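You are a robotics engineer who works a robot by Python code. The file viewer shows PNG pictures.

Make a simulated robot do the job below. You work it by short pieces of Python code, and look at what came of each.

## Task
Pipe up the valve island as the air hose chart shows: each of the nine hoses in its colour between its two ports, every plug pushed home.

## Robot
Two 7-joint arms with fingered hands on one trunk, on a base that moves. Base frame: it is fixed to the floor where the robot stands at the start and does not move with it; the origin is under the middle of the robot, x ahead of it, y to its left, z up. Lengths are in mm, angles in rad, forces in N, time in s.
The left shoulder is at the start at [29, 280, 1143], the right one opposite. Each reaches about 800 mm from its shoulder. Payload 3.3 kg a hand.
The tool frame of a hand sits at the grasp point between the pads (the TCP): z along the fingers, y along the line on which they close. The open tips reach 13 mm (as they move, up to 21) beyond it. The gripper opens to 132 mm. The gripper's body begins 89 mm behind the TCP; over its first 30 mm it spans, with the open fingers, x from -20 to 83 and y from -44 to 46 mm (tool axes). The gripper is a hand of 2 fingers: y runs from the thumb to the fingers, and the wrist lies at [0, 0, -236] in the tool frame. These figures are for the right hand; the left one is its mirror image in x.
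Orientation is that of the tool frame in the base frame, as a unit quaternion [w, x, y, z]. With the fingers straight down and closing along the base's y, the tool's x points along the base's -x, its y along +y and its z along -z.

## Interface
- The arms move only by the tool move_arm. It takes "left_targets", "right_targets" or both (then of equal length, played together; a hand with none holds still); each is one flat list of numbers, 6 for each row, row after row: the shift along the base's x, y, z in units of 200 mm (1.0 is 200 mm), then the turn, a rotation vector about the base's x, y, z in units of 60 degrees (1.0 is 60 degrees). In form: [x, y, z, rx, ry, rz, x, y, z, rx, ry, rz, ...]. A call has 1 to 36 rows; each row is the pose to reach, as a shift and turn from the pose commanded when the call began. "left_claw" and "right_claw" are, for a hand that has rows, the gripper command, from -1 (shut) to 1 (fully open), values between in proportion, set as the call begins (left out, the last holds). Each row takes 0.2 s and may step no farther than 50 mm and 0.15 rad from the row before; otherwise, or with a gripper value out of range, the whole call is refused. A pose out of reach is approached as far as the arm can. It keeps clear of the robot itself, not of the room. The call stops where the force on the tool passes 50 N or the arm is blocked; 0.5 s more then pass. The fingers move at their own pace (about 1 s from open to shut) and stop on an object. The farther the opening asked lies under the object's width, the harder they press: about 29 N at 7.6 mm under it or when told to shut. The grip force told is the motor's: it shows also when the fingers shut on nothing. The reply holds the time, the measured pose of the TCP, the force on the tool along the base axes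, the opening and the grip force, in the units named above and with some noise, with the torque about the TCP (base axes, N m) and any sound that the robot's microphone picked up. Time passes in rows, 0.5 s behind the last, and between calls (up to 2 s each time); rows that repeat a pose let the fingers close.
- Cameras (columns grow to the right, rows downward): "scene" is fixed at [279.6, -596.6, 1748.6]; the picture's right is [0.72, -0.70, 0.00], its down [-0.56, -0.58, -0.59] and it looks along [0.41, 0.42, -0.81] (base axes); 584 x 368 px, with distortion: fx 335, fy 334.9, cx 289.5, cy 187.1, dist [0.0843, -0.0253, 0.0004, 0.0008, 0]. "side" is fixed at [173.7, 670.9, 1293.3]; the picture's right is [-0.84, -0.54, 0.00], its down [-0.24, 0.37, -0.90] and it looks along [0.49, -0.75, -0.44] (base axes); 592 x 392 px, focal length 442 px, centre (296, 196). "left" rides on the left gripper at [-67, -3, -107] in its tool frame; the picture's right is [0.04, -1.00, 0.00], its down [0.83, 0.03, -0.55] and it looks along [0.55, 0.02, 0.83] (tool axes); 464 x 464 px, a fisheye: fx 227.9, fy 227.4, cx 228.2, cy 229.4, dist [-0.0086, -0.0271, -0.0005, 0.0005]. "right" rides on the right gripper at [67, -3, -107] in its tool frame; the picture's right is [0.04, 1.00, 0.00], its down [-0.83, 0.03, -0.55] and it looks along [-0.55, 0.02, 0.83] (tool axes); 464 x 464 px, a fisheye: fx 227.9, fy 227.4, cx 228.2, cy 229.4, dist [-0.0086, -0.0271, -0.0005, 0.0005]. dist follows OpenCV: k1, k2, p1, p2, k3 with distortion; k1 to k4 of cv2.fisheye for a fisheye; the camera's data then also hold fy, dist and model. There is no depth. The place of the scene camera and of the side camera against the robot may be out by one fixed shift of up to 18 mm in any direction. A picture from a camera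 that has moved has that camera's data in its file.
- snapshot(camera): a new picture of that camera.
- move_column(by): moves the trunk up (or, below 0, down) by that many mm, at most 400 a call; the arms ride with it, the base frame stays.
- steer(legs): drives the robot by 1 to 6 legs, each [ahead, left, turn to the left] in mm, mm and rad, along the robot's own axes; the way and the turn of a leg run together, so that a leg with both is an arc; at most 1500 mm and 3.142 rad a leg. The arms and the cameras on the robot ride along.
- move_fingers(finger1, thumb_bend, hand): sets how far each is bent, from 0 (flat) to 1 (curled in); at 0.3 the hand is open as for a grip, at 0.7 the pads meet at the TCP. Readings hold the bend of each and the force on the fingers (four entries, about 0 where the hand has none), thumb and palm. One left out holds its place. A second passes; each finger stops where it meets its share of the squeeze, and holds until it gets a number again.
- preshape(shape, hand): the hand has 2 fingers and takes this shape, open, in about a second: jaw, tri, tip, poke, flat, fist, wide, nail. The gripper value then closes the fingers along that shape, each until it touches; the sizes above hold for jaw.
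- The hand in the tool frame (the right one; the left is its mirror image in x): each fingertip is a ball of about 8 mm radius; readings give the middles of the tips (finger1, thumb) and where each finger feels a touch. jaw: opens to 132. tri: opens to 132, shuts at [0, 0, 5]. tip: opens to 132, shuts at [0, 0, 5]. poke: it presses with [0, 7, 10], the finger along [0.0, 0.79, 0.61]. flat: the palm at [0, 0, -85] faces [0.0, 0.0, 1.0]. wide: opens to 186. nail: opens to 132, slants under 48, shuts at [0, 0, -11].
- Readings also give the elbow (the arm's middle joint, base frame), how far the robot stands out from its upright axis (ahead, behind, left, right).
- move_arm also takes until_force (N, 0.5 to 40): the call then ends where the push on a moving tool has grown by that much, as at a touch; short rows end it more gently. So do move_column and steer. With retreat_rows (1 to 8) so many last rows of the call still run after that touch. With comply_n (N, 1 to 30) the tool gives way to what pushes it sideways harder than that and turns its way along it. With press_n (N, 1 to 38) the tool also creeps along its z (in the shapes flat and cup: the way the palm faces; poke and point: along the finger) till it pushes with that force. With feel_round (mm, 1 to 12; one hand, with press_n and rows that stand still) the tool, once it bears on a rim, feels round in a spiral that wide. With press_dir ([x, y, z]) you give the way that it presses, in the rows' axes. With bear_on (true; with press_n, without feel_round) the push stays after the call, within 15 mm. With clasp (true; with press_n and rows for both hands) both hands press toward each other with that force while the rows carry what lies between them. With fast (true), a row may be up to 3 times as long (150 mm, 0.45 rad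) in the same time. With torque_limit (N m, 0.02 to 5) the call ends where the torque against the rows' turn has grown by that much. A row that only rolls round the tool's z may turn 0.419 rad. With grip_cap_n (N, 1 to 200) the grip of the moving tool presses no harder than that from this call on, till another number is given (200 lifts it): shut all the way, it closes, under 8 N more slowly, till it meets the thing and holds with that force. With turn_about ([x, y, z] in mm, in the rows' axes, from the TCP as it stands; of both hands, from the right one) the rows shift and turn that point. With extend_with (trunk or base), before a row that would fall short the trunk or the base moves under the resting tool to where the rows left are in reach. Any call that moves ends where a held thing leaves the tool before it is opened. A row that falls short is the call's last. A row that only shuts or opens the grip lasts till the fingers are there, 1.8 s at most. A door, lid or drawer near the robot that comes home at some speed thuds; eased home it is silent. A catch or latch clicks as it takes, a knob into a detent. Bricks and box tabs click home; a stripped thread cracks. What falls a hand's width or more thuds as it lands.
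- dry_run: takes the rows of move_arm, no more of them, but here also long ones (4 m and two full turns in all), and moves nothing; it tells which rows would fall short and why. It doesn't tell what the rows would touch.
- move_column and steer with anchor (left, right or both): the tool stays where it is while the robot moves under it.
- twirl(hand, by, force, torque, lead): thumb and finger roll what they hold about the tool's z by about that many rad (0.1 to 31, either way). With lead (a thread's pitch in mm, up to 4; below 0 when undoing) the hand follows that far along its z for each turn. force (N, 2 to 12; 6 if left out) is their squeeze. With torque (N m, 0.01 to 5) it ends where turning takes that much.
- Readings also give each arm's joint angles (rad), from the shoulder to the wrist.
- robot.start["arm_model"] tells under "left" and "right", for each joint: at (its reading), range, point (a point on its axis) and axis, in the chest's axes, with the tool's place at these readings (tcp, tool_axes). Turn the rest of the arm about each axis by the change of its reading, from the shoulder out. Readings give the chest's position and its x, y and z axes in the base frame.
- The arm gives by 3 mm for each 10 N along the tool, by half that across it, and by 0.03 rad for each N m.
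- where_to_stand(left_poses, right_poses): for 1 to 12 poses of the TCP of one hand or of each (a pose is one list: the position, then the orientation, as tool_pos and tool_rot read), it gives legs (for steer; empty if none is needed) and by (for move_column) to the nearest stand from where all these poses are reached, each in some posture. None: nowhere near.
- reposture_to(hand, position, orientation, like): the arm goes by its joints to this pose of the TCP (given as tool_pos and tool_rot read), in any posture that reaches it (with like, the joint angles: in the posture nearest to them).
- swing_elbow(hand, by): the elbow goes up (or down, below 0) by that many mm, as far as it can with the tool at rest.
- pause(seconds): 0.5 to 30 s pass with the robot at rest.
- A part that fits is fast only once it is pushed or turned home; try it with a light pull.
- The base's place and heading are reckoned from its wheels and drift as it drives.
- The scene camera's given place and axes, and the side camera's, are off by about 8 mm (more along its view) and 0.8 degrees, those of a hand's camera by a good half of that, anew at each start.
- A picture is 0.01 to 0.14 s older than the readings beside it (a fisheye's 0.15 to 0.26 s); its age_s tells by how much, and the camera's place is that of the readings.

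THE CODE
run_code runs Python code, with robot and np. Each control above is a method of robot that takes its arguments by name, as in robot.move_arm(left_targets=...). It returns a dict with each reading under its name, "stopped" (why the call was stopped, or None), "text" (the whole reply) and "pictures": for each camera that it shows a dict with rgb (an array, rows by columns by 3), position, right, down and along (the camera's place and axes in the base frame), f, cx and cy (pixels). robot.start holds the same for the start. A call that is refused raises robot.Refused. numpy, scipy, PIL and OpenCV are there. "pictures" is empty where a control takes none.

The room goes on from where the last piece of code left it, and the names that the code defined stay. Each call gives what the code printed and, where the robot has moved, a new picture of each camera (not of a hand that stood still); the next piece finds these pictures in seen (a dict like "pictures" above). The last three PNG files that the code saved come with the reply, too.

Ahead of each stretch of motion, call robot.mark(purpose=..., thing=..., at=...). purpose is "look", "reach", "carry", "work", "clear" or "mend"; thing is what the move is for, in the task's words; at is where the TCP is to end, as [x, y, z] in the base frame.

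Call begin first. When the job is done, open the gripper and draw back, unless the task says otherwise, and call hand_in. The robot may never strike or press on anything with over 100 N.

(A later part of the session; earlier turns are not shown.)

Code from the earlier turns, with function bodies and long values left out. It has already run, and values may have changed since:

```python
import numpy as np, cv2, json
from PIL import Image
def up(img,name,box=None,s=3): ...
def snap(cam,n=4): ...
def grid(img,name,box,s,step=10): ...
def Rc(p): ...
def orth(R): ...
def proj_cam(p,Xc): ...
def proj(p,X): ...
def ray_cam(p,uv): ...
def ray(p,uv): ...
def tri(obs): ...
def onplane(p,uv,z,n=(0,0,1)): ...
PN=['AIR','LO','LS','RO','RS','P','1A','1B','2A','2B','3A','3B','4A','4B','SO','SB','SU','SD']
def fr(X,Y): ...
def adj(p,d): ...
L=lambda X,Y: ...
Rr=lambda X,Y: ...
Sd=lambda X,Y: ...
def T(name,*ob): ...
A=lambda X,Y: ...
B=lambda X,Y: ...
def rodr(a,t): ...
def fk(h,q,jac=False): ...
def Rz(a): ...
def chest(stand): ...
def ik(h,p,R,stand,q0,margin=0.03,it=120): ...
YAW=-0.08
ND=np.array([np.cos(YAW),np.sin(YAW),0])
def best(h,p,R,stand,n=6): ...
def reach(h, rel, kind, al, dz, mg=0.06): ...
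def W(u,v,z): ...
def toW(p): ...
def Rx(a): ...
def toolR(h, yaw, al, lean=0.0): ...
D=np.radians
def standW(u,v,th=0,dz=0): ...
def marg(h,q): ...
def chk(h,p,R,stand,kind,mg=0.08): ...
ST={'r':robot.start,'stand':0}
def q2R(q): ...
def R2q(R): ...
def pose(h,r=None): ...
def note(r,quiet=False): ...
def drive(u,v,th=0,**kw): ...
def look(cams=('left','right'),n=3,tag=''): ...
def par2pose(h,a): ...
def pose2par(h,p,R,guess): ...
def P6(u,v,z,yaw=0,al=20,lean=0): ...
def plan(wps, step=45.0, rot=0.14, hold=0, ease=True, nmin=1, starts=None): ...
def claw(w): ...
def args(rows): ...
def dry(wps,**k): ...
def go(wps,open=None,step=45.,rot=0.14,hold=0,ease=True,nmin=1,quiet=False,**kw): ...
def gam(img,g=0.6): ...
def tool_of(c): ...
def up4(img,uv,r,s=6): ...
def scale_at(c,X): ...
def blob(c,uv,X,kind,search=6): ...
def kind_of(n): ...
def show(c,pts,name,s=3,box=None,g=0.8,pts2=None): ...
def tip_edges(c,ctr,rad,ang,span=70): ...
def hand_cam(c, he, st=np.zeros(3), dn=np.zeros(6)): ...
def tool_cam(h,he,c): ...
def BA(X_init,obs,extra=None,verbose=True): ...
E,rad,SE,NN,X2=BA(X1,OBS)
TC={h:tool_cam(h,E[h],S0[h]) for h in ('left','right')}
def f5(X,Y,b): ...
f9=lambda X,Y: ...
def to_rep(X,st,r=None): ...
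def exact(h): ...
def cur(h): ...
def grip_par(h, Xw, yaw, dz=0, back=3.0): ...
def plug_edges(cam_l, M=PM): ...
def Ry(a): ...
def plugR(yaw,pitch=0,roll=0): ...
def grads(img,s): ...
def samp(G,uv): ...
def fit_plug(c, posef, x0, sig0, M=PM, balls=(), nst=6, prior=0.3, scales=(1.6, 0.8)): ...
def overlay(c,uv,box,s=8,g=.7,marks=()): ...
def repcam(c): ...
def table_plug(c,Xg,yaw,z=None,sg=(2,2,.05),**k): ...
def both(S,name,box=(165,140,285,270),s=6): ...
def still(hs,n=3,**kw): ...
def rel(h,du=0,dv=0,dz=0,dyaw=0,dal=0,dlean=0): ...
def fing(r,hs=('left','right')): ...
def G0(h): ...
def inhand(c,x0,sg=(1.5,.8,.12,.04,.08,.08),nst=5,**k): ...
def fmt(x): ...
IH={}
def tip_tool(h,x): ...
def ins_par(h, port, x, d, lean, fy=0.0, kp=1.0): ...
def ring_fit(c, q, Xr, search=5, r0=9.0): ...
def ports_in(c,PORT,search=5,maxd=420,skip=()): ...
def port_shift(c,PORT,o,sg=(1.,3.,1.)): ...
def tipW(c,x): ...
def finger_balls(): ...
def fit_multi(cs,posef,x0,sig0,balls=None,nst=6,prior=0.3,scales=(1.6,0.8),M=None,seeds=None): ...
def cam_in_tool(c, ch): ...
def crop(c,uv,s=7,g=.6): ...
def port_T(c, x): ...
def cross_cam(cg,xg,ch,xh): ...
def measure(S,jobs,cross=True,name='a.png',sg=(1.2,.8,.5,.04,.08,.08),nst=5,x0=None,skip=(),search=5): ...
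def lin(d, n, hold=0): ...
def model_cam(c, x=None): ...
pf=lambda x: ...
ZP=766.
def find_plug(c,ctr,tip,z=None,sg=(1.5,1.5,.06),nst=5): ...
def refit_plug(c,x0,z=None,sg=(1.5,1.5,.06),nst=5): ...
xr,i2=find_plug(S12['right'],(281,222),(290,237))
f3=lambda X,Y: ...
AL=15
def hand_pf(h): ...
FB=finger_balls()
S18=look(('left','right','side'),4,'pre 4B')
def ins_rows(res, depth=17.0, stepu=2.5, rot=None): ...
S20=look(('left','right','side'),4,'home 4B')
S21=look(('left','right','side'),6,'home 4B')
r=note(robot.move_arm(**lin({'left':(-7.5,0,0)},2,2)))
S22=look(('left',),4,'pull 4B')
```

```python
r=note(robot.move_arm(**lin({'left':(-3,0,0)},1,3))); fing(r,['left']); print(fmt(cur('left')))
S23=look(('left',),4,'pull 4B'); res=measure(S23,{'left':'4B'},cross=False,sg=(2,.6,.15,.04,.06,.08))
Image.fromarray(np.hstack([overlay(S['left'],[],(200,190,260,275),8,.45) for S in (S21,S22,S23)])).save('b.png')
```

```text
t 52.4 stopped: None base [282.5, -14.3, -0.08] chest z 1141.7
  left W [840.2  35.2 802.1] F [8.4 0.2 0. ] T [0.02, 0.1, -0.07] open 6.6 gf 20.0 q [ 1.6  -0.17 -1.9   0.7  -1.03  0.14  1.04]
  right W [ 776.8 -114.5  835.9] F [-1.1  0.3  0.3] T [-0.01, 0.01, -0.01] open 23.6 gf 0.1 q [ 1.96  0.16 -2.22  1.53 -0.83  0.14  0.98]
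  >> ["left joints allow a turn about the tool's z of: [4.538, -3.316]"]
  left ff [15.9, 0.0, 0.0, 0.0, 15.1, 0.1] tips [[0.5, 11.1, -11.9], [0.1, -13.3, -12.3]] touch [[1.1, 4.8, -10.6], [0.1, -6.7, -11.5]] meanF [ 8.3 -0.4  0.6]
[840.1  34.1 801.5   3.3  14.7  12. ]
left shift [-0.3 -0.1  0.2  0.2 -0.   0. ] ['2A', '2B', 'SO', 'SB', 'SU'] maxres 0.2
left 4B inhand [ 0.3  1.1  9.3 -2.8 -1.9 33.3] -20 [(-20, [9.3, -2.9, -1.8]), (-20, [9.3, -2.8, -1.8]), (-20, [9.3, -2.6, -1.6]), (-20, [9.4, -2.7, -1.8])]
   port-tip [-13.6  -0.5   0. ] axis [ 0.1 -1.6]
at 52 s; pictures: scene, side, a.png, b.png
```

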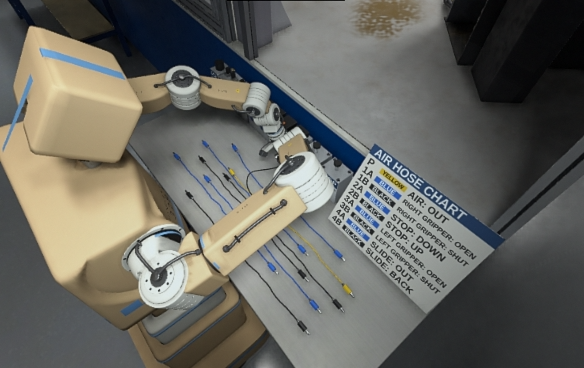

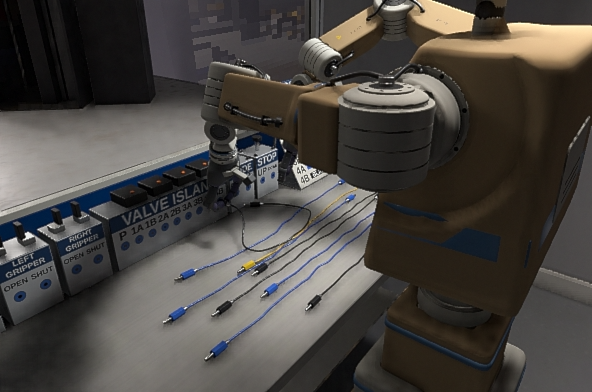

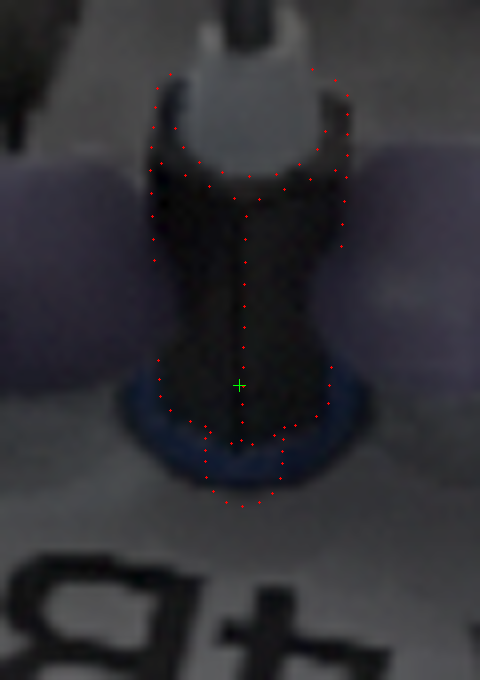

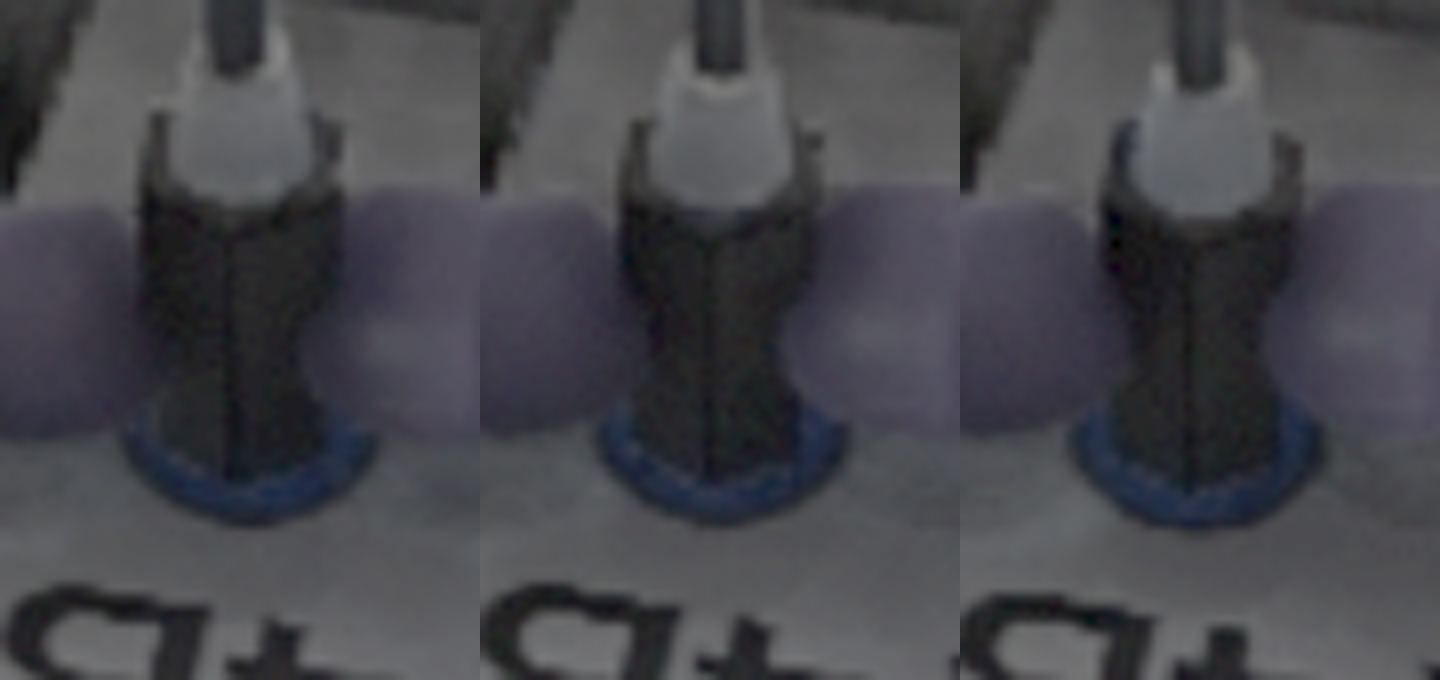

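```python
for h,pts in (('left',dict(f_d=(177,320),th_d=(825,298),f_do=(106,327),th_do=(908,305))),):
    for n,u in pts.items(): print(h,n,onplane(TC[h],f5(*u,(130,160)),-11,(1,0,0))[0].round(1))
def release(hs,w=20):
    return note(robot.move_arm(**{h+'_targets':[0.]*6 for h in hs},**{h+'_claw':claw(w) for h in hs}),True)
robot.mark(purpose='clear',thing='black hose plug in 4B',at=W(735,200,850).round().tolist())
r=release(['left'],21); print(r['left_grip_width'],r['left_finger forces'])
wp={'left':[rel('left',-14,6,28),P6(735,200,850,60,15,0)],'right':[rel('right',10,10,-8),P6(812,-76,800,20,15,0)]}
r=go(wp,step=35,hold=2); fing(r)
S24=look(('left','right','side','scene'),4,'hover fallen')
xr,i2=refit_plug(S24['right'],xr,sg=(3,3,.1),nst=8); Image.fromarray(i2).save('a.png')
```

```text
left f_d [-11.   29.7 -21.5]
left th_d [-11.  -32.4 -22. ]
left f_do [-11.   36.9 -22.1]
left th_do [-11.  -40.4 -23.7]
20.3 [0.1, 0.1, 0.0, 0.1, 0.1, 0.0]
t 58.6 stopped: None base [282.5, -14.4, -0.08] chest z 1142.5
  left W [732.5 199.6 845.9] F [ 0.3 -0.3  0. ] T [0.0, -0.02, 0.04] open 20.2 gf 0.1 q [ 1.92  0.11 -2.08  1.52 -1.31  0.15  2.41]
  right W [812.8 -78.5 799.4] F [-0.1  0.4 -1.1] T [-0.02, -0.02, 0.01] open 23.6 gf 0.1 q [ 1.78 -0.04 -2.2   1.13 -0.88  0.2   0.92]
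  >> ["left joints allow a turn about the tool's z of: [5.585, -0.524]", "right joints allow a turn about the tool's z of: [2.793, -4.189]"]
  left ff [0.1, 0.1, 0.1, 0.0, 0.1, 0.0] tips [[0.5, 18.5, -11.1], [-0.6, -18.5, -10.8]] touch None meanF [0.2 0.2 0.2]
  right ff [0.0, 0.1, 0.0, 0.0, 0.1, 0.0] tips [[-0.5, 20.0, -11.3], [-0.2, -21.1, -11.8]] touch None meanF [-0.3  0.1  0.2]
right plug [831.7 -63.9] 45.7 -46 [-46, -46, -46, -46, -46, -46, -17] from [829.3 -64.3] 47.1
at 59 s; pictures: scene, right, left, side, a.png
```

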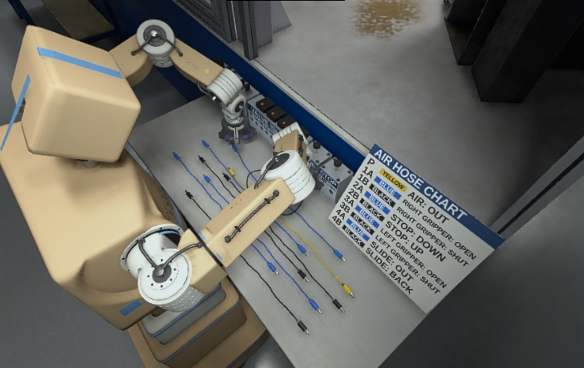

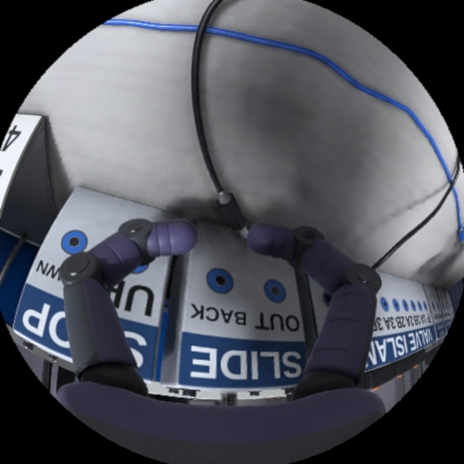

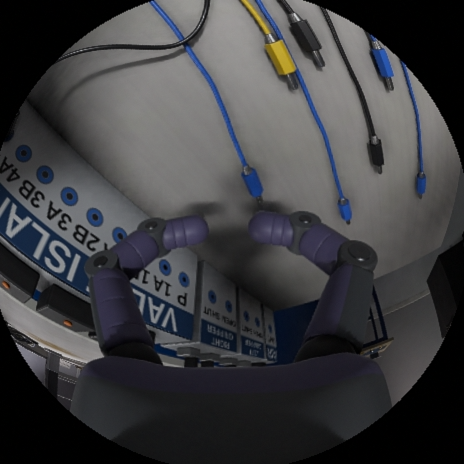

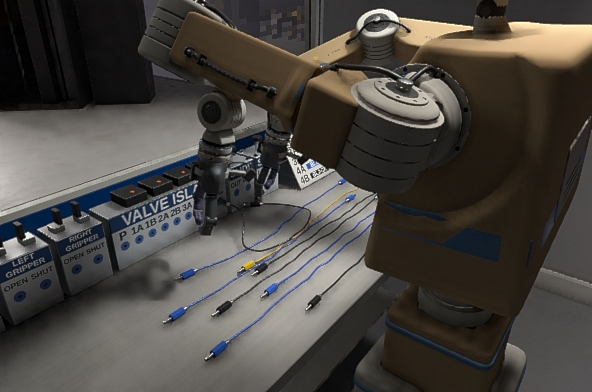

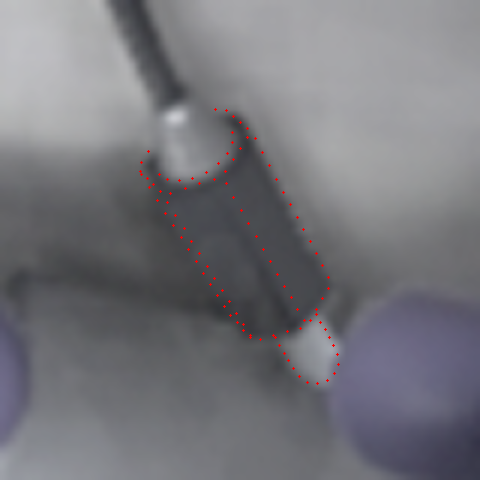

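```python
robot.mark(purpose='mend',thing='fallen black hose plug, turn it square',at=W(799,-42,760).round().tolist())
r=go({'right':[P6(817,-76,770,20,15,0),P6(817,-76,760.3,20,15,0),P6(809,-60,760,14,15,0),P6(801,-42,760,8,15,0)]},step=9,rot=.08,hold=2,until_force=8); fing(r,['right'])
S25=look(('right',),4,'swept')
xr,i2=refit_plug(S25['right'],[822,-50,D(15)],sg=(4,4,.2),nst=10); Image.fromarray(i2).save('a.png')
```

```text
t 62.5 stopped: None base [282.5, -14.4, -0.08] chest z 1140.1
  left W [732.4 200.  845.8] F [ 0.4 -0.7  0.7] T [-0.02, 0.0, -0.02] open 20.2 gf 0.2 q [ 1.92  0.11 -2.07  1.52 -1.32  0.15  2.41]
  right W [800.3 -41.1 759.7] F [-0.5 -1.2  0.3] T [-0.03, -0.01, -0.01] open 23.7 gf 0.0 q [ 1.64 -0.18 -2.13  0.95 -0.98  0.1   1.09]
  >> ["right joints allow a turn about the tool's z of: [3.491, -4.363]"]
  right ff [0.1, 0.0, 0.0, 0.0, 0.0, 0.0] tips [[-0.5, 20.0, -11.3], [-0.2, -21.1, -11.8]] touch None meanF [ 0.5  0.2 -0.2]
right plug [802.6 -54.2] 47.3 -25 [-25, -24, -24, -24, -20, -17, -14, -11, -11] from [822 -50] 15.0
at 63 s; pictures: scene, right, side, a.png
```

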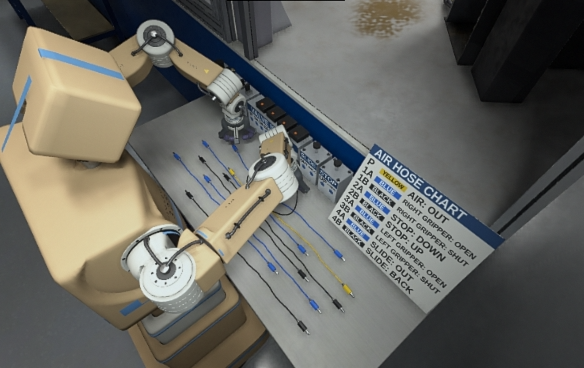

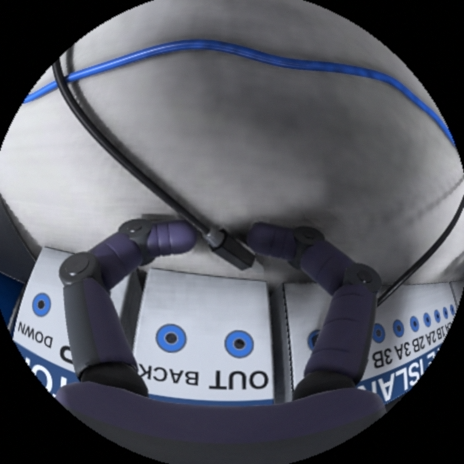

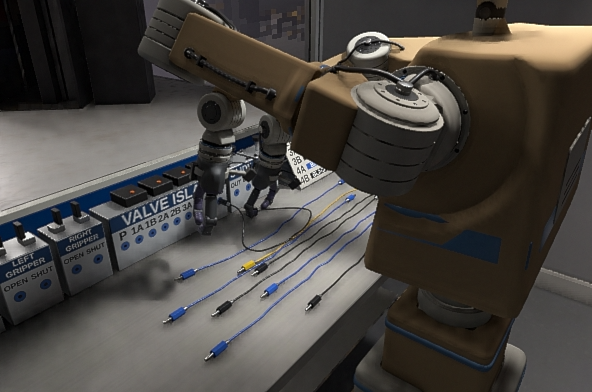

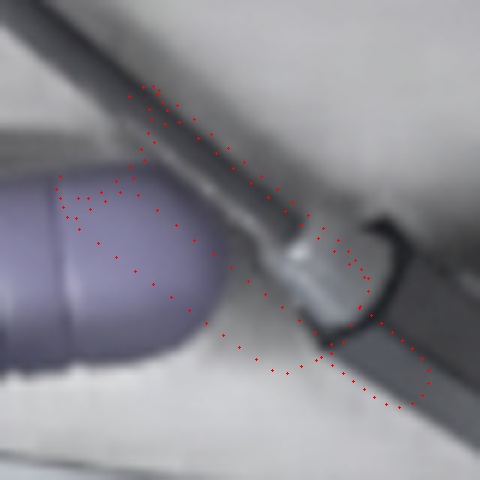

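```python
def refit_plug(c,x0,z=None,sg=(1.5,1.5,.06),nst=5,roll=(0,D(30))):
    z=z or ZP; q=repcam(c); pf=lambda x:(W(x[0],x[1],z),plugR(YAW+x[2],0,x[3]))
    p,R=tool_of(c); w=c['r'][c['cam']+'_grip_width']; fb=FB.copy(); fb[:,1]+=np.sign(fb[:,1])*max(0,w-7.5)/2; fb[:,:3]=p+fb[:,:3]@R.T
    outs=[fit_multi([q],pf,list(x0[:3])+[r_],tuple(sg)+(.2,),fb,nst=max(2,nst//len(roll))) for r_ in roll]
    x,f,uvs,out=min(outs,key=lambda o:o[1]); m=np.clip(uvs[0].mean(0).astype(int),41,420)
    print(c['cam'],'plug',x[:2].round(1),'yaw,roll',np.degrees(x[2:]).round(1),round(f),[round(o[1]) for o in outs],'from',np.round(x0[:2],1),np.degrees(x0[2]).round(1))
    return x,overlay(c,uvs[0],(m[0]-40,m[1]-40,m[0]+40,m[1]+40),6,.6)
xr,i2=find_plug(S25['right'],(235,251),(263,268),nst=6); Image.fromarray(i2).save('a.png')
```

```text
right plug [813.8 -32.1] yaw,roll [51.6  5.9] -72 [-72, -63] from [814.8 -30.2] 55.6
at 63 s; pictures: a.png
```

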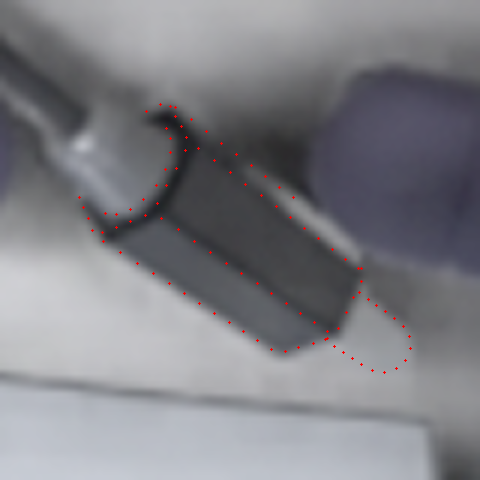

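```python
def fork(u,v,z,yaw,al=None,lean=0):
    al=AL if al is None else al; k=11*np.sin(D(al)); return P6(u+k*np.cos(D(yaw)),v+k*np.sin(D(yaw)),z,yaw,al,lean)
wp={'right':[fork(781,-37,760,28),fork(765,-28,760,50),fork(785,-14,759.6,54)]}
r=dry(wp,step=9,rot=.1)
if 'short' not in r['text']:
    robot.mark(purpose='mend',thing='fallen black hose plug',at=W(*wp['right'][-1][:3]).round().tolist())
    r=go(wp,step=9,rot=.1,hold=2,until_force=8); fing(r,['right'])
    S26=look(('right',),4,'swept')
    xr,i2=refit_plug(S26['right'],[790,-14,D(54)],sg=(4,4,.15),nst=10); Image.fromarray(i2).save('a.png'); print(fmt(cur('right')))
```

```text
12 rows: every row is in reach
right fingertips at the last pose, as now bent (base frame): [[766.0, -64.0, 769.0], [797.0, -91.0, 770.0]]
t 66.0 stopped: None base [282.5, -14.4, -0.08] chest z 1139.0
  left W [732.4 200.  845.9] F [-0.2 -0.8  0.5] T [0.02, -0.02, -0.04] open 20.2 gf 0.0 q [ 1.93  0.12 -2.07  1.53 -1.32  0.16  2.41]
  right W [786.6 -11.7 758.5] F [-1.2 -0.1 -0.1] T [0.0, 0.06, 0.0] open 23.7 gf 0.0 q [ 1.66 -0.13 -2.2   0.99 -0.78  0.3   0.35]
  >> ["right joints allow a turn about the tool's z of: [4.014, -3.665]"]
  right ff [0.0, 0.0, 0.0, 0.1, 0.0, 0.0] tips [[-0.5, 20.0, -11.3], [-0.2, -21.1, -11.8]] touch None meanF [ 0.1 -0.3  0.5]
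right plug [788.6  -7.7] yaw,roll [74.9 35.1] -49 [-47, -49] from [790 -14] 54.0
[787.5 -12.7 758.8  54.   15.   -0.3]
at 66 s; pictures: scene, right, side, a.png
```

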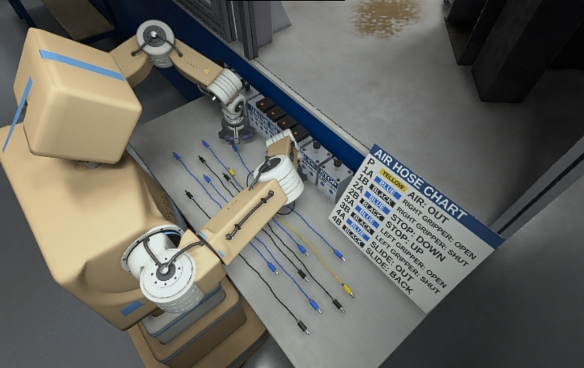

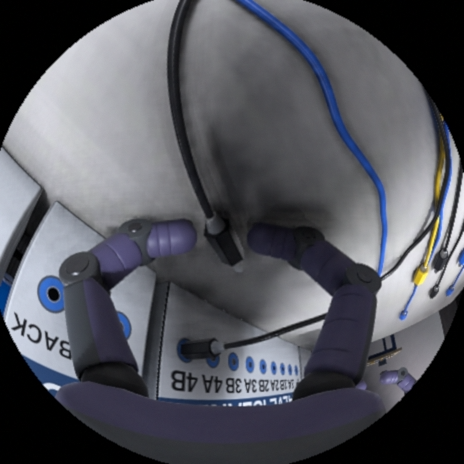

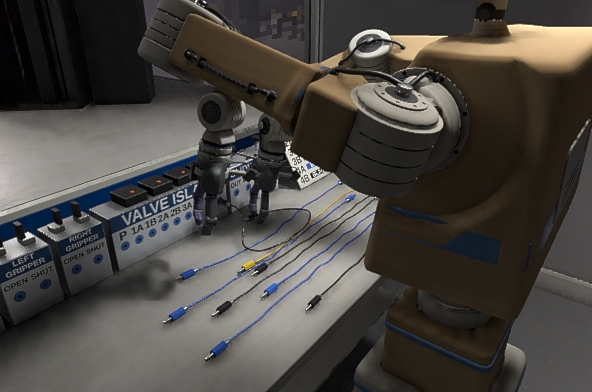

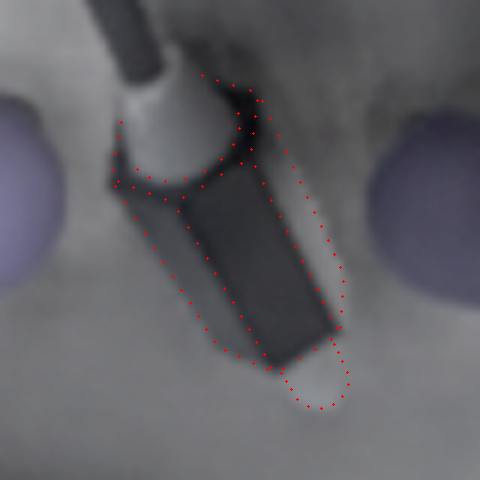

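```python
yw=70; d=np.array([np.cos(D(75)),np.sin(D(75))]); p=xr[:2]-2*d
wp={'right':[fork(p[0]-.5,p[1],757.3,yw)]}
r=dry(wp,step=9,rot=.1)
if 'short' not in r['text']:
    robot.mark(purpose='mend',thing='fallen black hose plug',at=W(*wp['right'][-1][:3]).round().tolist())
    r=go(wp,step=9,rot=.1,until_force=6); fing(r,['right'])
    r=still(['right'],4,right_claw=-1,grip_cap_n=5,press_n=3,press_dir=[0,0,-1]); fing(r,['right']); print(fmt(cur('right')))
    S27=look(('right',),3,'nail shut'); 
    Image.fromarray(overlay(S27['right'],[],(130,170,330,310),6,.6)).save('a.png')
```

```text
4 rows: every row is in reach
right fingertips at the last pose, as now bent (base frame): [[765.0, -64.0, 768.0], [802.0, -81.0, 769.0]]
t 67.2 stopped: None base [282.5, -14.4, -0.08] chest z 1140.7
  left W [732.3 200.  845.7] F [0.1 0.4 0.4] T [-0.03, -0.03, -0.01] open 20.2 gf 0.1 q [ 1.92  0.11 -2.08  1.52 -1.31  0.15  2.41]
  right W [788.8  -6.6 758.5] F [-0.3  1.   1.5] T [-0.01, 0.03, -0.01] open 24.0 gf 0.2 q [ 1.63 -0.18 -2.23  0.85 -0.76  0.44  0.03]
  >> ["right joints allow a turn about the tool's z of: [2.793, -3.316]"]
  right ff [1.1, 0.1, 0.0, 0.1, 0.4, 0.0] tips [[-0.5, 20.0, -11.3], [-0.2, -21.1, -11.8]] touch [[5.0, 14.5, -2.8], [4.6, -14.4, -2.7]] meanF None
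t 68.5 stopped: None base [282.5, -14.4, -0.08] chest z 1140.6
  left W [732.3 199.9 845.8] F [ 0.4 -0.4 -0.4] T [0.0, 0.0, 0.0] open 20.2 gf 0.0 q [ 1.92  0.11 -2.08  1.52 -1.31  0.15  2.41]
  right W [788.4  -5.9 757.8] F [ 1.4 -0.9  3.1] T [0.01, -0.01, -0.03] open 10.7 gf 4.7 q [ 1.63 -0.18 -2.23  0.85 -0.76  0.43  0.03]
  >> ["right joints allow a turn about the tool's z of: [2.793, -3.316]"]
  right ff [3.8, 0.0, 0.0, 0.0, 5.6, 0.0] tips [[-0.8, 11.2, -12.0], [-0.3, -14.7, -11.6]] touch [[0.7, 6.9, -10.4], [2.6, -7.9, -8.3]] meanF [ 0.1 -0.1  3.1]
[787.7  -7.5 757.7  69.8  15.1   0.1]
at 69 s; pictures: scene, right, side, a.png
```

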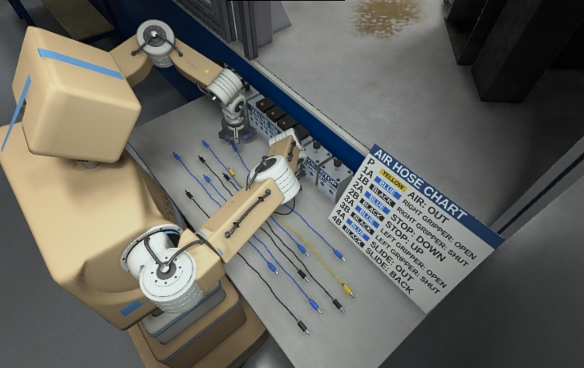

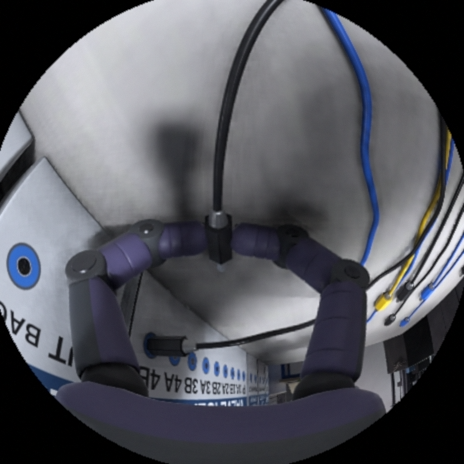

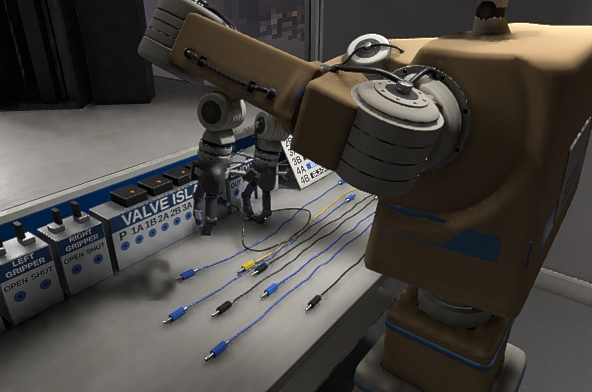

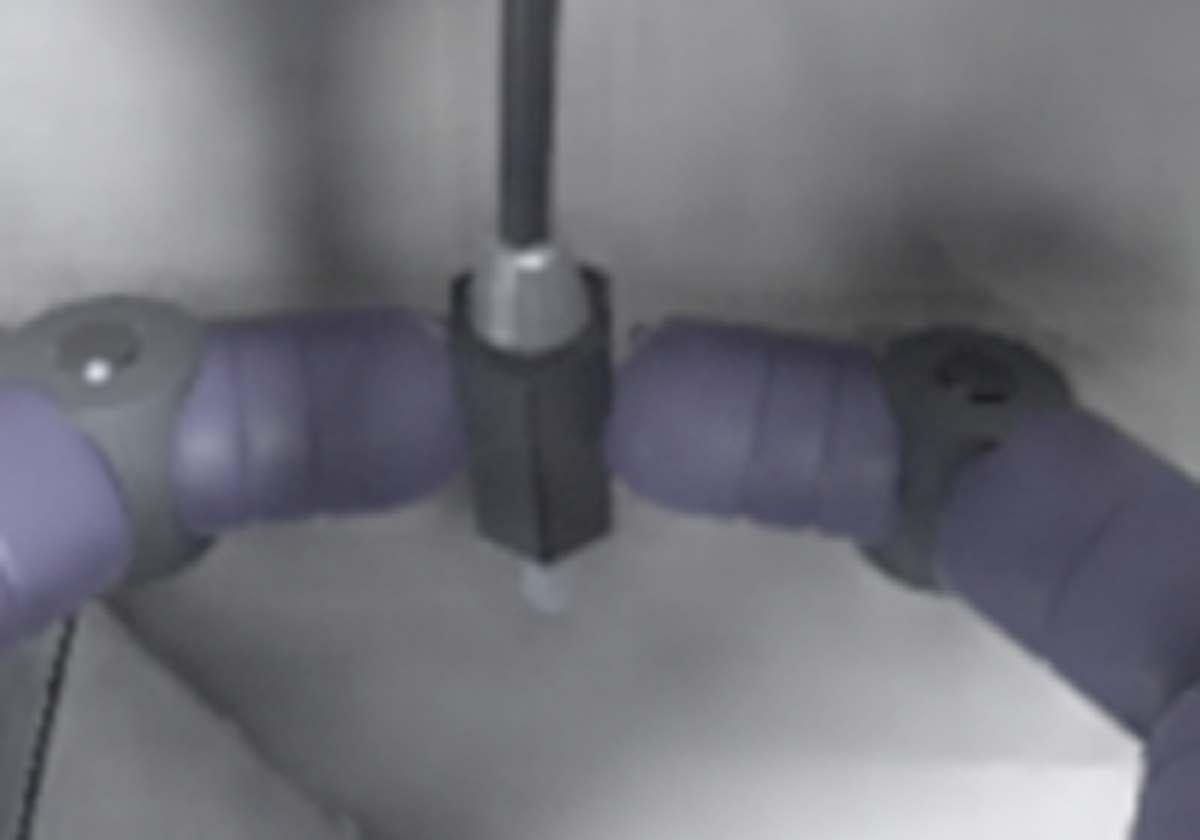

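```python
def inhand1(c,x0,sg=(1.5,.8,.1,.05,.06,.1),nst=4,roll=(0,D(30))):
    h=c['cam']; q=cam_in_tool(c,c); outs=[fit_multi([q],hand_pf(h),np.r_[x0[:5],r_],sg,FB,nst=nst) for r_ in roll]
    x,f,uvs,out=min(outs,key=lambda o:o[1]); print(h,'inhand',fmt(x),[round(o[1]) for o in outs]); return x,crop(q,uvs[0],8)
x,im=inhand1(S27['right'],[1,0,9.3,0,0]); x[2]-=.8; IH['right']=x
PORT={n:toW(to_rep(X2[n],SE[1]))+[-.3,.3,0] for n in PN}
a=ins_par('right',PORT['SB'],IH['right'],5,-10); print(fmt(a))
wp={'right':[rel('right',-2,-2,14,-3),P6(795,-50,800,20,15,-6),a]}
r=dry(wp,step=22,rot=.13)
if 'short' not in r['text']:
    robot.mark(purpose='carry',thing='black hose plug to SLIDE: BACK',at=W(*a[:3]).round().tolist())
    r=go(wp,step=22,rot=.13,hold=3,open={'right':0},grip_cap_n=25); fing(r,['right'])
    S28=look(('right','side'),4,'pre SB'); res=measure(S28,{'right':'SB'},cross=False,sg=(1.2,.6,.15,.04,.06,.08))
```

```text
right inhand [ 1.7 -1.   9.3  3.6  1.4 31.5] [-35, -43]
[819.7 -61.  801.2  -3.7  13.   -9.9]
12 rows: every row is in reach
right fingertips at the last pose, as now bent (base frame): [[811.0, -116.0, 813.0], [807.0, -141.0, 809.0]]
t 71.6 stopped: None base [282.5, -14.4, -0.08] chest z 1140.6
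  left W [732.4 199.7 845.9] F [-0.2 -0.2  0.5] T [0.02, 0.02, 0.01] open 20.2 gf 0.2 q [ 1.92  0.11 -2.07  1.52 -1.32  0.15  2.41]
  right W [819.3 -60.6 799.5] F [-0.3  0.1  0.4] T [-0.01, -0.01, 0.0] open 8.6 gf 11.0 q [ 1.61  0.01 -1.82  0.97 -1.1   0.01  1.08]
  >> ["right joints allow a turn about the tool's z of: [3.316, -4.538]"]
  right ff [9.7, 0.0, 0.0, 0.0, 9.8, 0.1] tips [[-0.8, 11.2, -12.0], [0.0, -12.7, -12.7]] touch [[-0.7, 6.0, -11.2], [-0.6, -6.9, -11.8]] meanF [0.2 0.2 0.1]
right shift [-0.8  0.5  1.1 -0.2 -0.   0.1] ['3A', '3B', '4A', '4B', 'SB', 'SU'] maxres 0.1
right SB inhand [ 3.1 -0.5  8.6  2.8  1.3 31.9] -58 [(-58, [8.6, 2.8, 1.3]), (-58, [8.6, 2.8, 1.3]), (-58, [8.5, 2.8, 1.3]), (-53, [8.4, 2.8, 1.4])]
   port-tip [3.2 0.5 1.9] axis [-1.   0.1]
at 72 s; pictures: scene, right, side, a.png
```

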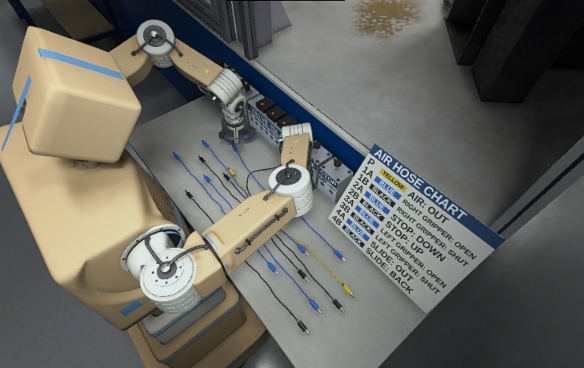

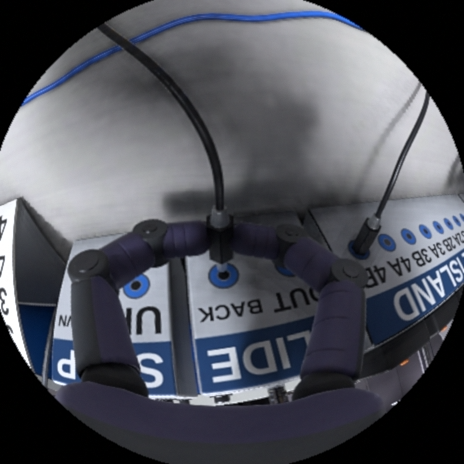

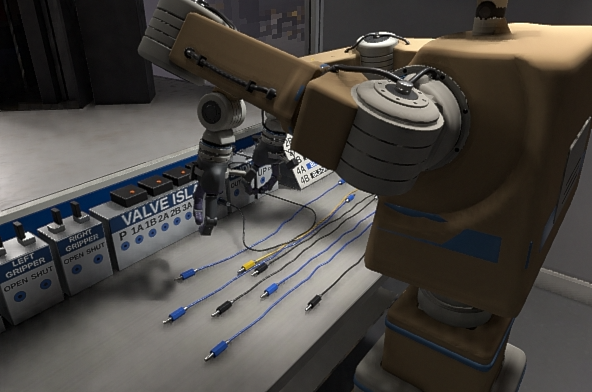

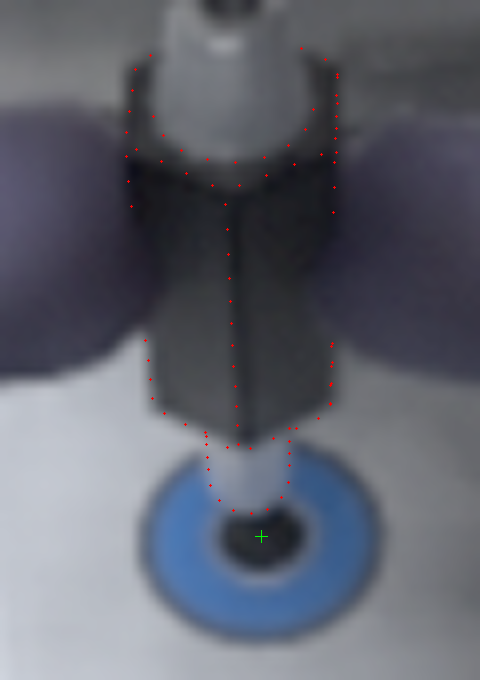

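```python
res={'right':np.array([4.3,.5,1.1])}; IH['right'][2]=9.5; IH['right'][0]-=1.2
robot.mark(purpose='work',thing='black hose plug into SLIDE: BACK',at=(exact('right')[0]+W(*(res['right']+[14.5,0,0]))).round().tolist())
r=note(robot.move_arm(**ins_rows(res,20.5,3.),until_force=22)); fing(r,['right']); print(fmt(cur('right')))
S29=look(('right',),4,'home SB'); res=measure(S29,{'right':'SB'},cross=False,sg=(2,.6,.15,.04,.06,.08))
```

```text
t 74.0 stopped: None base [282.4, -14.4, -0.08] chest z 1139.8
  left W [732.1 199.6 845.9] F [-0.3  0.6 -0.3] T [0.02, -0.03, 0.0] open 20.2 gf 0.1 q [ 1.92  0.11 -2.08  1.52 -1.31  0.16  2.4 ]
  right W [840.7 -59.5 799.6] F [-14.2  -3.5  -1. ] T [0.03, -0.18, -0.02] open 8.5 gf 25.1 q [ 1.6  -0.09 -1.88  0.71 -1.08  0.15  0.96]
  >> ["right joints allow a turn about the tool's z of: [2.618, -4.538]", 'heard: snap']
  right ff [20.9, 0.0, 0.0, 0.1, 23.2, 0.0] tips [[0.2, 10.3, -10.9], [0.0, -13.3, -12.8]] touch [[-1.0, 4.3, -11.2], [0.0, -6.8, -12.8]] meanF None
[840.9 -58.2 800.2  -3.5  13.  -10.1]
right shift [ 1.7  1.6  0.3 -0.   0.  -0. ] ['3B', '4A', '4B', 'SD'] maxres 0.1
right SB inhand [ 0.8 -0.8  9.5  1.5  1.3 33.3] -25 [(-25, [9.6, 1.6, 1.3]), (-25, [9.6, 1.6, 1.2]), (-25, [9.6, 1.7, 1.2]), (-25, [9.5, 1.6, 1.3])]
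   port-tip [-13.6  -0.2   0.4] axis [-2.  -0.4]
at 74 s; pictures: scene, right, side, a.png
```

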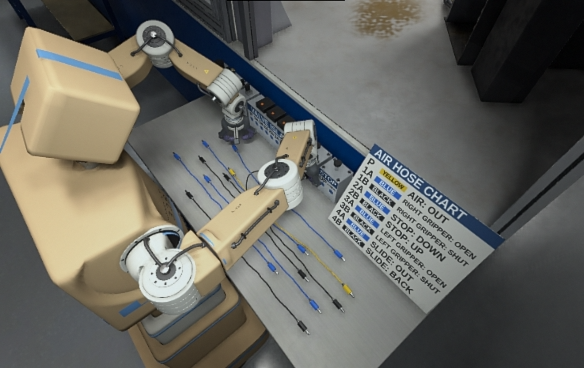

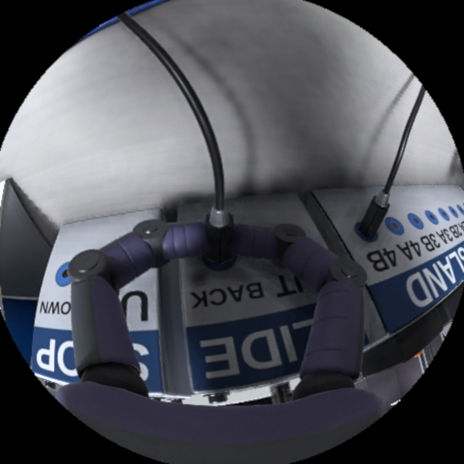

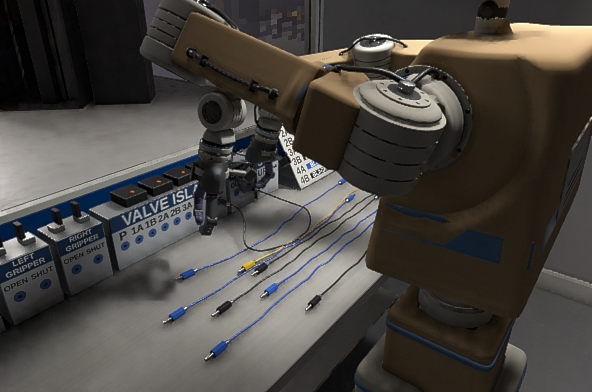

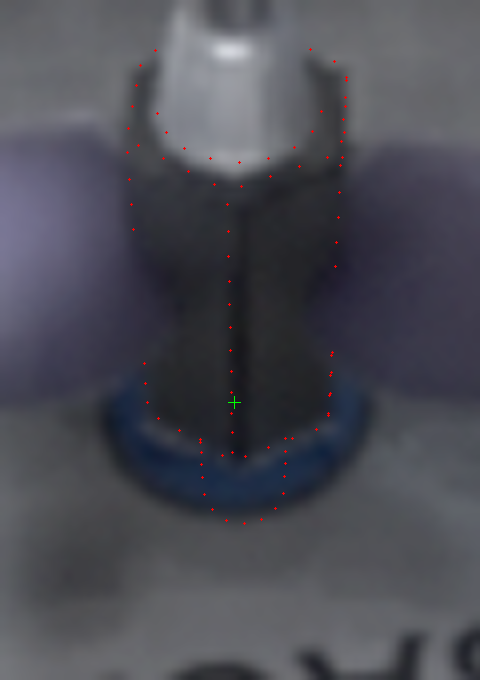

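```python
def pull(hs,want=7.,k=.37):
    r=ST['r']; d={h:(-(want-toW(r.get(h+'_mean force',r[h+'_contact_force']))[0])*k,0,0) for h in hs}; p0={h:exact(h)[0] for h in hs}
    r=note(robot.move_arm(**lin(d,2,2)),True); ok=True
    for h in hs:
        F=toW(r[h+'_mean force']); mv=toW(exact(h)[0]-p0[h]); print(h,'pull cmd',round(d[h][0],1),'F',F.round(1),'moved',mv.round(1),'grip',r[h+'_gripper_force'],[l for l in r['text'].split('\n') if 'heard' in l]); ok&=F[0]>3.5
    return ok
robot.mark(purpose='work',thing='black hose plug in SLIDE: BACK, light pull',at=exact('right')[0].round().tolist())
ok=pull(['right'])
S30=look(('right','left','side','scene'),4,'pull SB'); res=measure(S30,{'right':'SB'},cross=False,sg=(2,.6,.15,.04,.06,.08))
grid(gam(S30['side']['rgb'],.8),'b.png',(140,150,420,370),5,20)
```

```text
right pull cmd -7.8 F [ 2.8 -1.1 -2.5] moved [-1.3 -1.8  0.8] grip 25.3 []
right shift [-0.7  0.1  0.7 -0.  -0.   0.1] ['3B', '4A', '4B', 'SD'] maxres 0
right SB inhand [ 1.8 -0.6  9.6  2.6 -1.  32.8] -27 [(-27, [9.6, 2.1, -0.6]), (-27, [9.6, 2.8, -1.2]), (-27, [9.6, 2.5, -0.6]), (-27, [9.6, 2.8, -0.8])]
   port-tip [-15.6  -0.7   0.9] axis [-0.5 -2.2]
at 75 s; pictures: scene, side, a.png, b.png
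```

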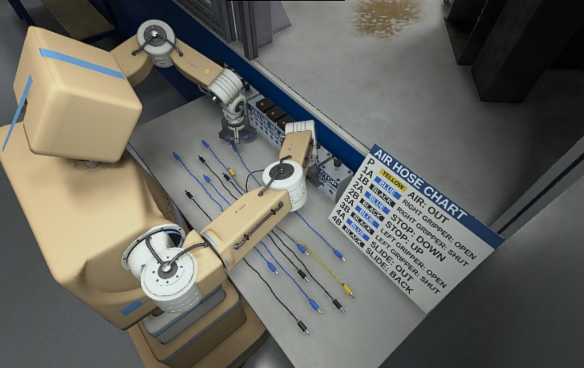

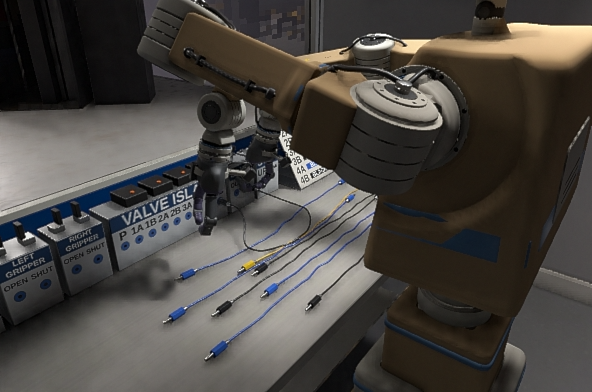

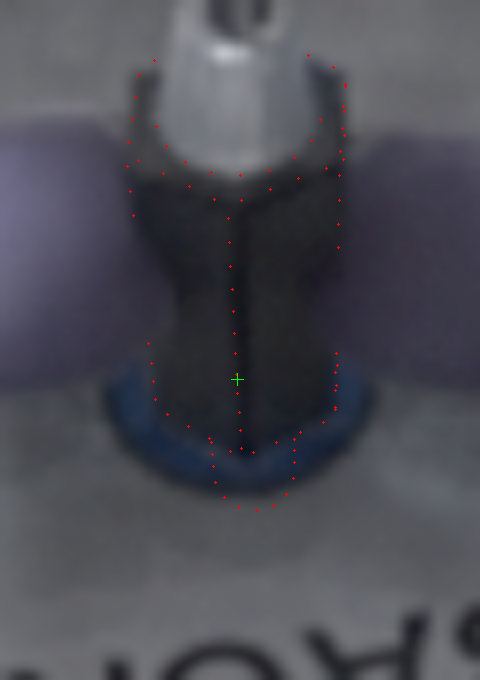

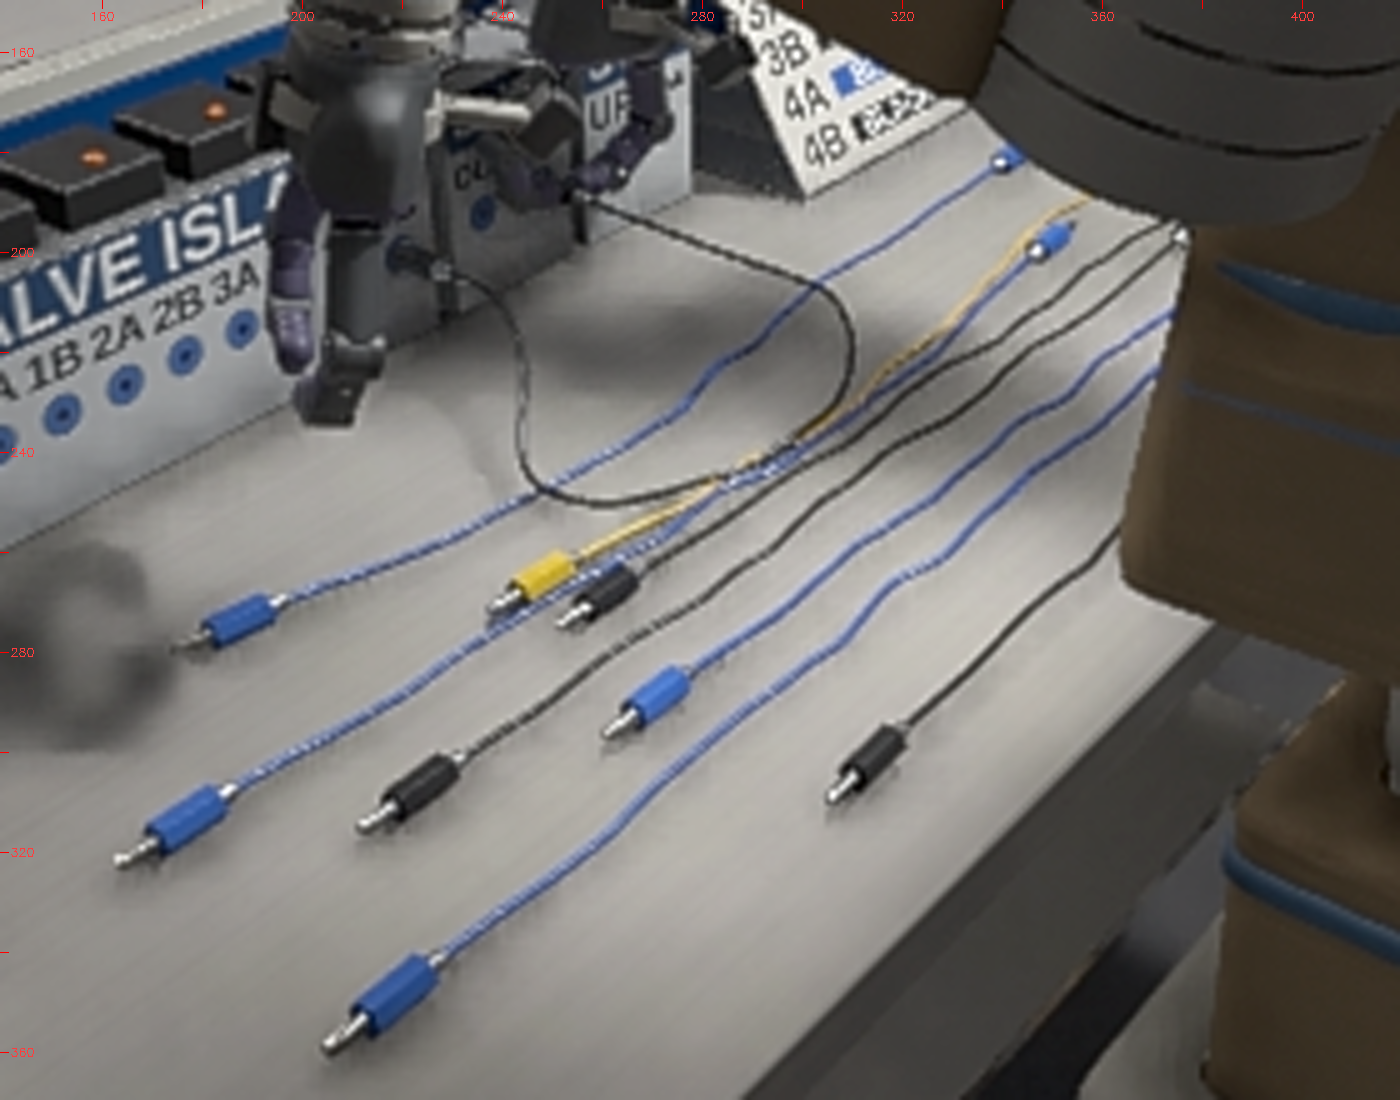

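```python
print(toW(ST['r']['right_contact_force']))
def insP(h,n,lean,al=None,d=-15):
    al=AL if al is None else al; R=toolR(h,YAW,D(al),D(lean)); return W(*PORT[n])-ND*(d+29+1)-R@np.array([0,0,-10.]),R
def pickP(h,u,v,yaw=None,al=None):
    al=AL if al is None else al; yaw=(90 if h=='left' else -90) if yaw is None else yaw; return W(u,v,758),toolR(h,YAW+D(yaw),D(al))
def rep(h,pR,s,kind):
    e,q=chk(h,*pR,s,kind); return f'{e:4.1f} el{q[3]:.2f} j2 {q[1]:5.2f} j5 {q[4]:5.2f} j7 {q[6]:5.2f}'
for s in [(283,10,0),(305,10,0),(305,45,0),(305,70,0),(300,50,5)]:
    sd=standW(s[0],s[1],D(s[2])); print(s)
    print('   4A',rep('left',insP('left','4A',22),sd,'ins'),'| SO',rep('right',insP('right','SO',8),sd,'ins'),'| 4B(done)',rep('left',insP('left','4B',12),sd,'ins'))
    print('   h1L',rep('left',pickP('left',728,245),sd,'pick'),'| h1R',rep('right',pickP('right',730,-331),sd,'pick'))
xl,i1=find_plug(S30['left'],(253,184),(261,208)); Image.fromarray(i1).save('a.png')
```

```text
[ 4.29  0.24 -2.7 ]
(283, 10, 0)
   4A  0.0 el0.99 j2  0.09 j5 -0.72 j7  1.11 | SO 11.8 el0.59 j2 -0.32 j5 -0.59 j7 -0.45 | 4B(done)  0.0 el0.66 j2 -0.21 j5 -0.89 j7  1.09
   h1L  0.0 el1.22 j2  0.09 j5 -1.24 j7  2.71 | h1R  0.0 el1.34 j2  0.36 j5 -1.16 j7  2.55
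(305, 10, 0)
   4A  0.0 el1.17 j2  0.16 j5 -0.73 j7  1.17 | SO  6.1 el0.70 j2 -0.32 j5 -0.69 j7 -0.35 | 4B(done)  0.0 el0.90 j2 -0.11 j5 -0.93 j7  1.16
   h1L  0.0 el1.38 j2  0.13 j5 -1.24 j7  2.81 | h1R  0.0 el1.48 j2  0.41 j5 -1.16 j7  2.63
(305, 45, 0)
   4A  0.0 el1.07 j2  0.05 j5 -0.75 j7  1.19 | SO  0.0 el0.25 j2 -0.32 j5 -1.19 j7  0.19 | 4B(done)  0.0 el0.68 j2 -0.27 j5 -0.95 j7  1.12
   h1L  0.0 el1.30 j2  0.03 j5 -1.27 j7  2.83 | h1R  0.0 el1.48 j2  0.49 j5 -1.13 j7  2.55
(305, 70, 0)
   4A  0.0 el0.98 j2 -0.04 j5 -0.76 j7  1.20 | SO  0.0 el0.47 j2 -0.30 j5 -1.31 j7  0.79 | 4B(done)  6.5 el0.66 j2 -0.32 j5 -0.90 j7  1.19
   h1L  0.0 el1.21 j2 -0.04 j5 -1.31 j7  2.82 | h1R  0.0 el1.47 j2  0.54 j5 -1.11 j7  2.48
(300, 50, 5)
   4A  0.0 el0.74 j2 -0.17 j5 -0.78 j7  1.06 | SO  0.0 el0.71 j2 -0.19 j5 -1.29 j7  1.01 | 4B(done) 18.1 el0.66 j2 -0.32 j5 -0.88 j7  1.08
   h1L  0.0 el1.03 j2 -0.13 j5 -1.31 j7  2.66 | h1R  0.0 el1.59 j2  0.63 j5 -1.13 j7  2.58
left plug [731.3 242.8] yaw,roll [79.  -2.2] -58 [-58, -57] from [733.5 244. ] 76.4
at 75 s; pictures: a.png
```

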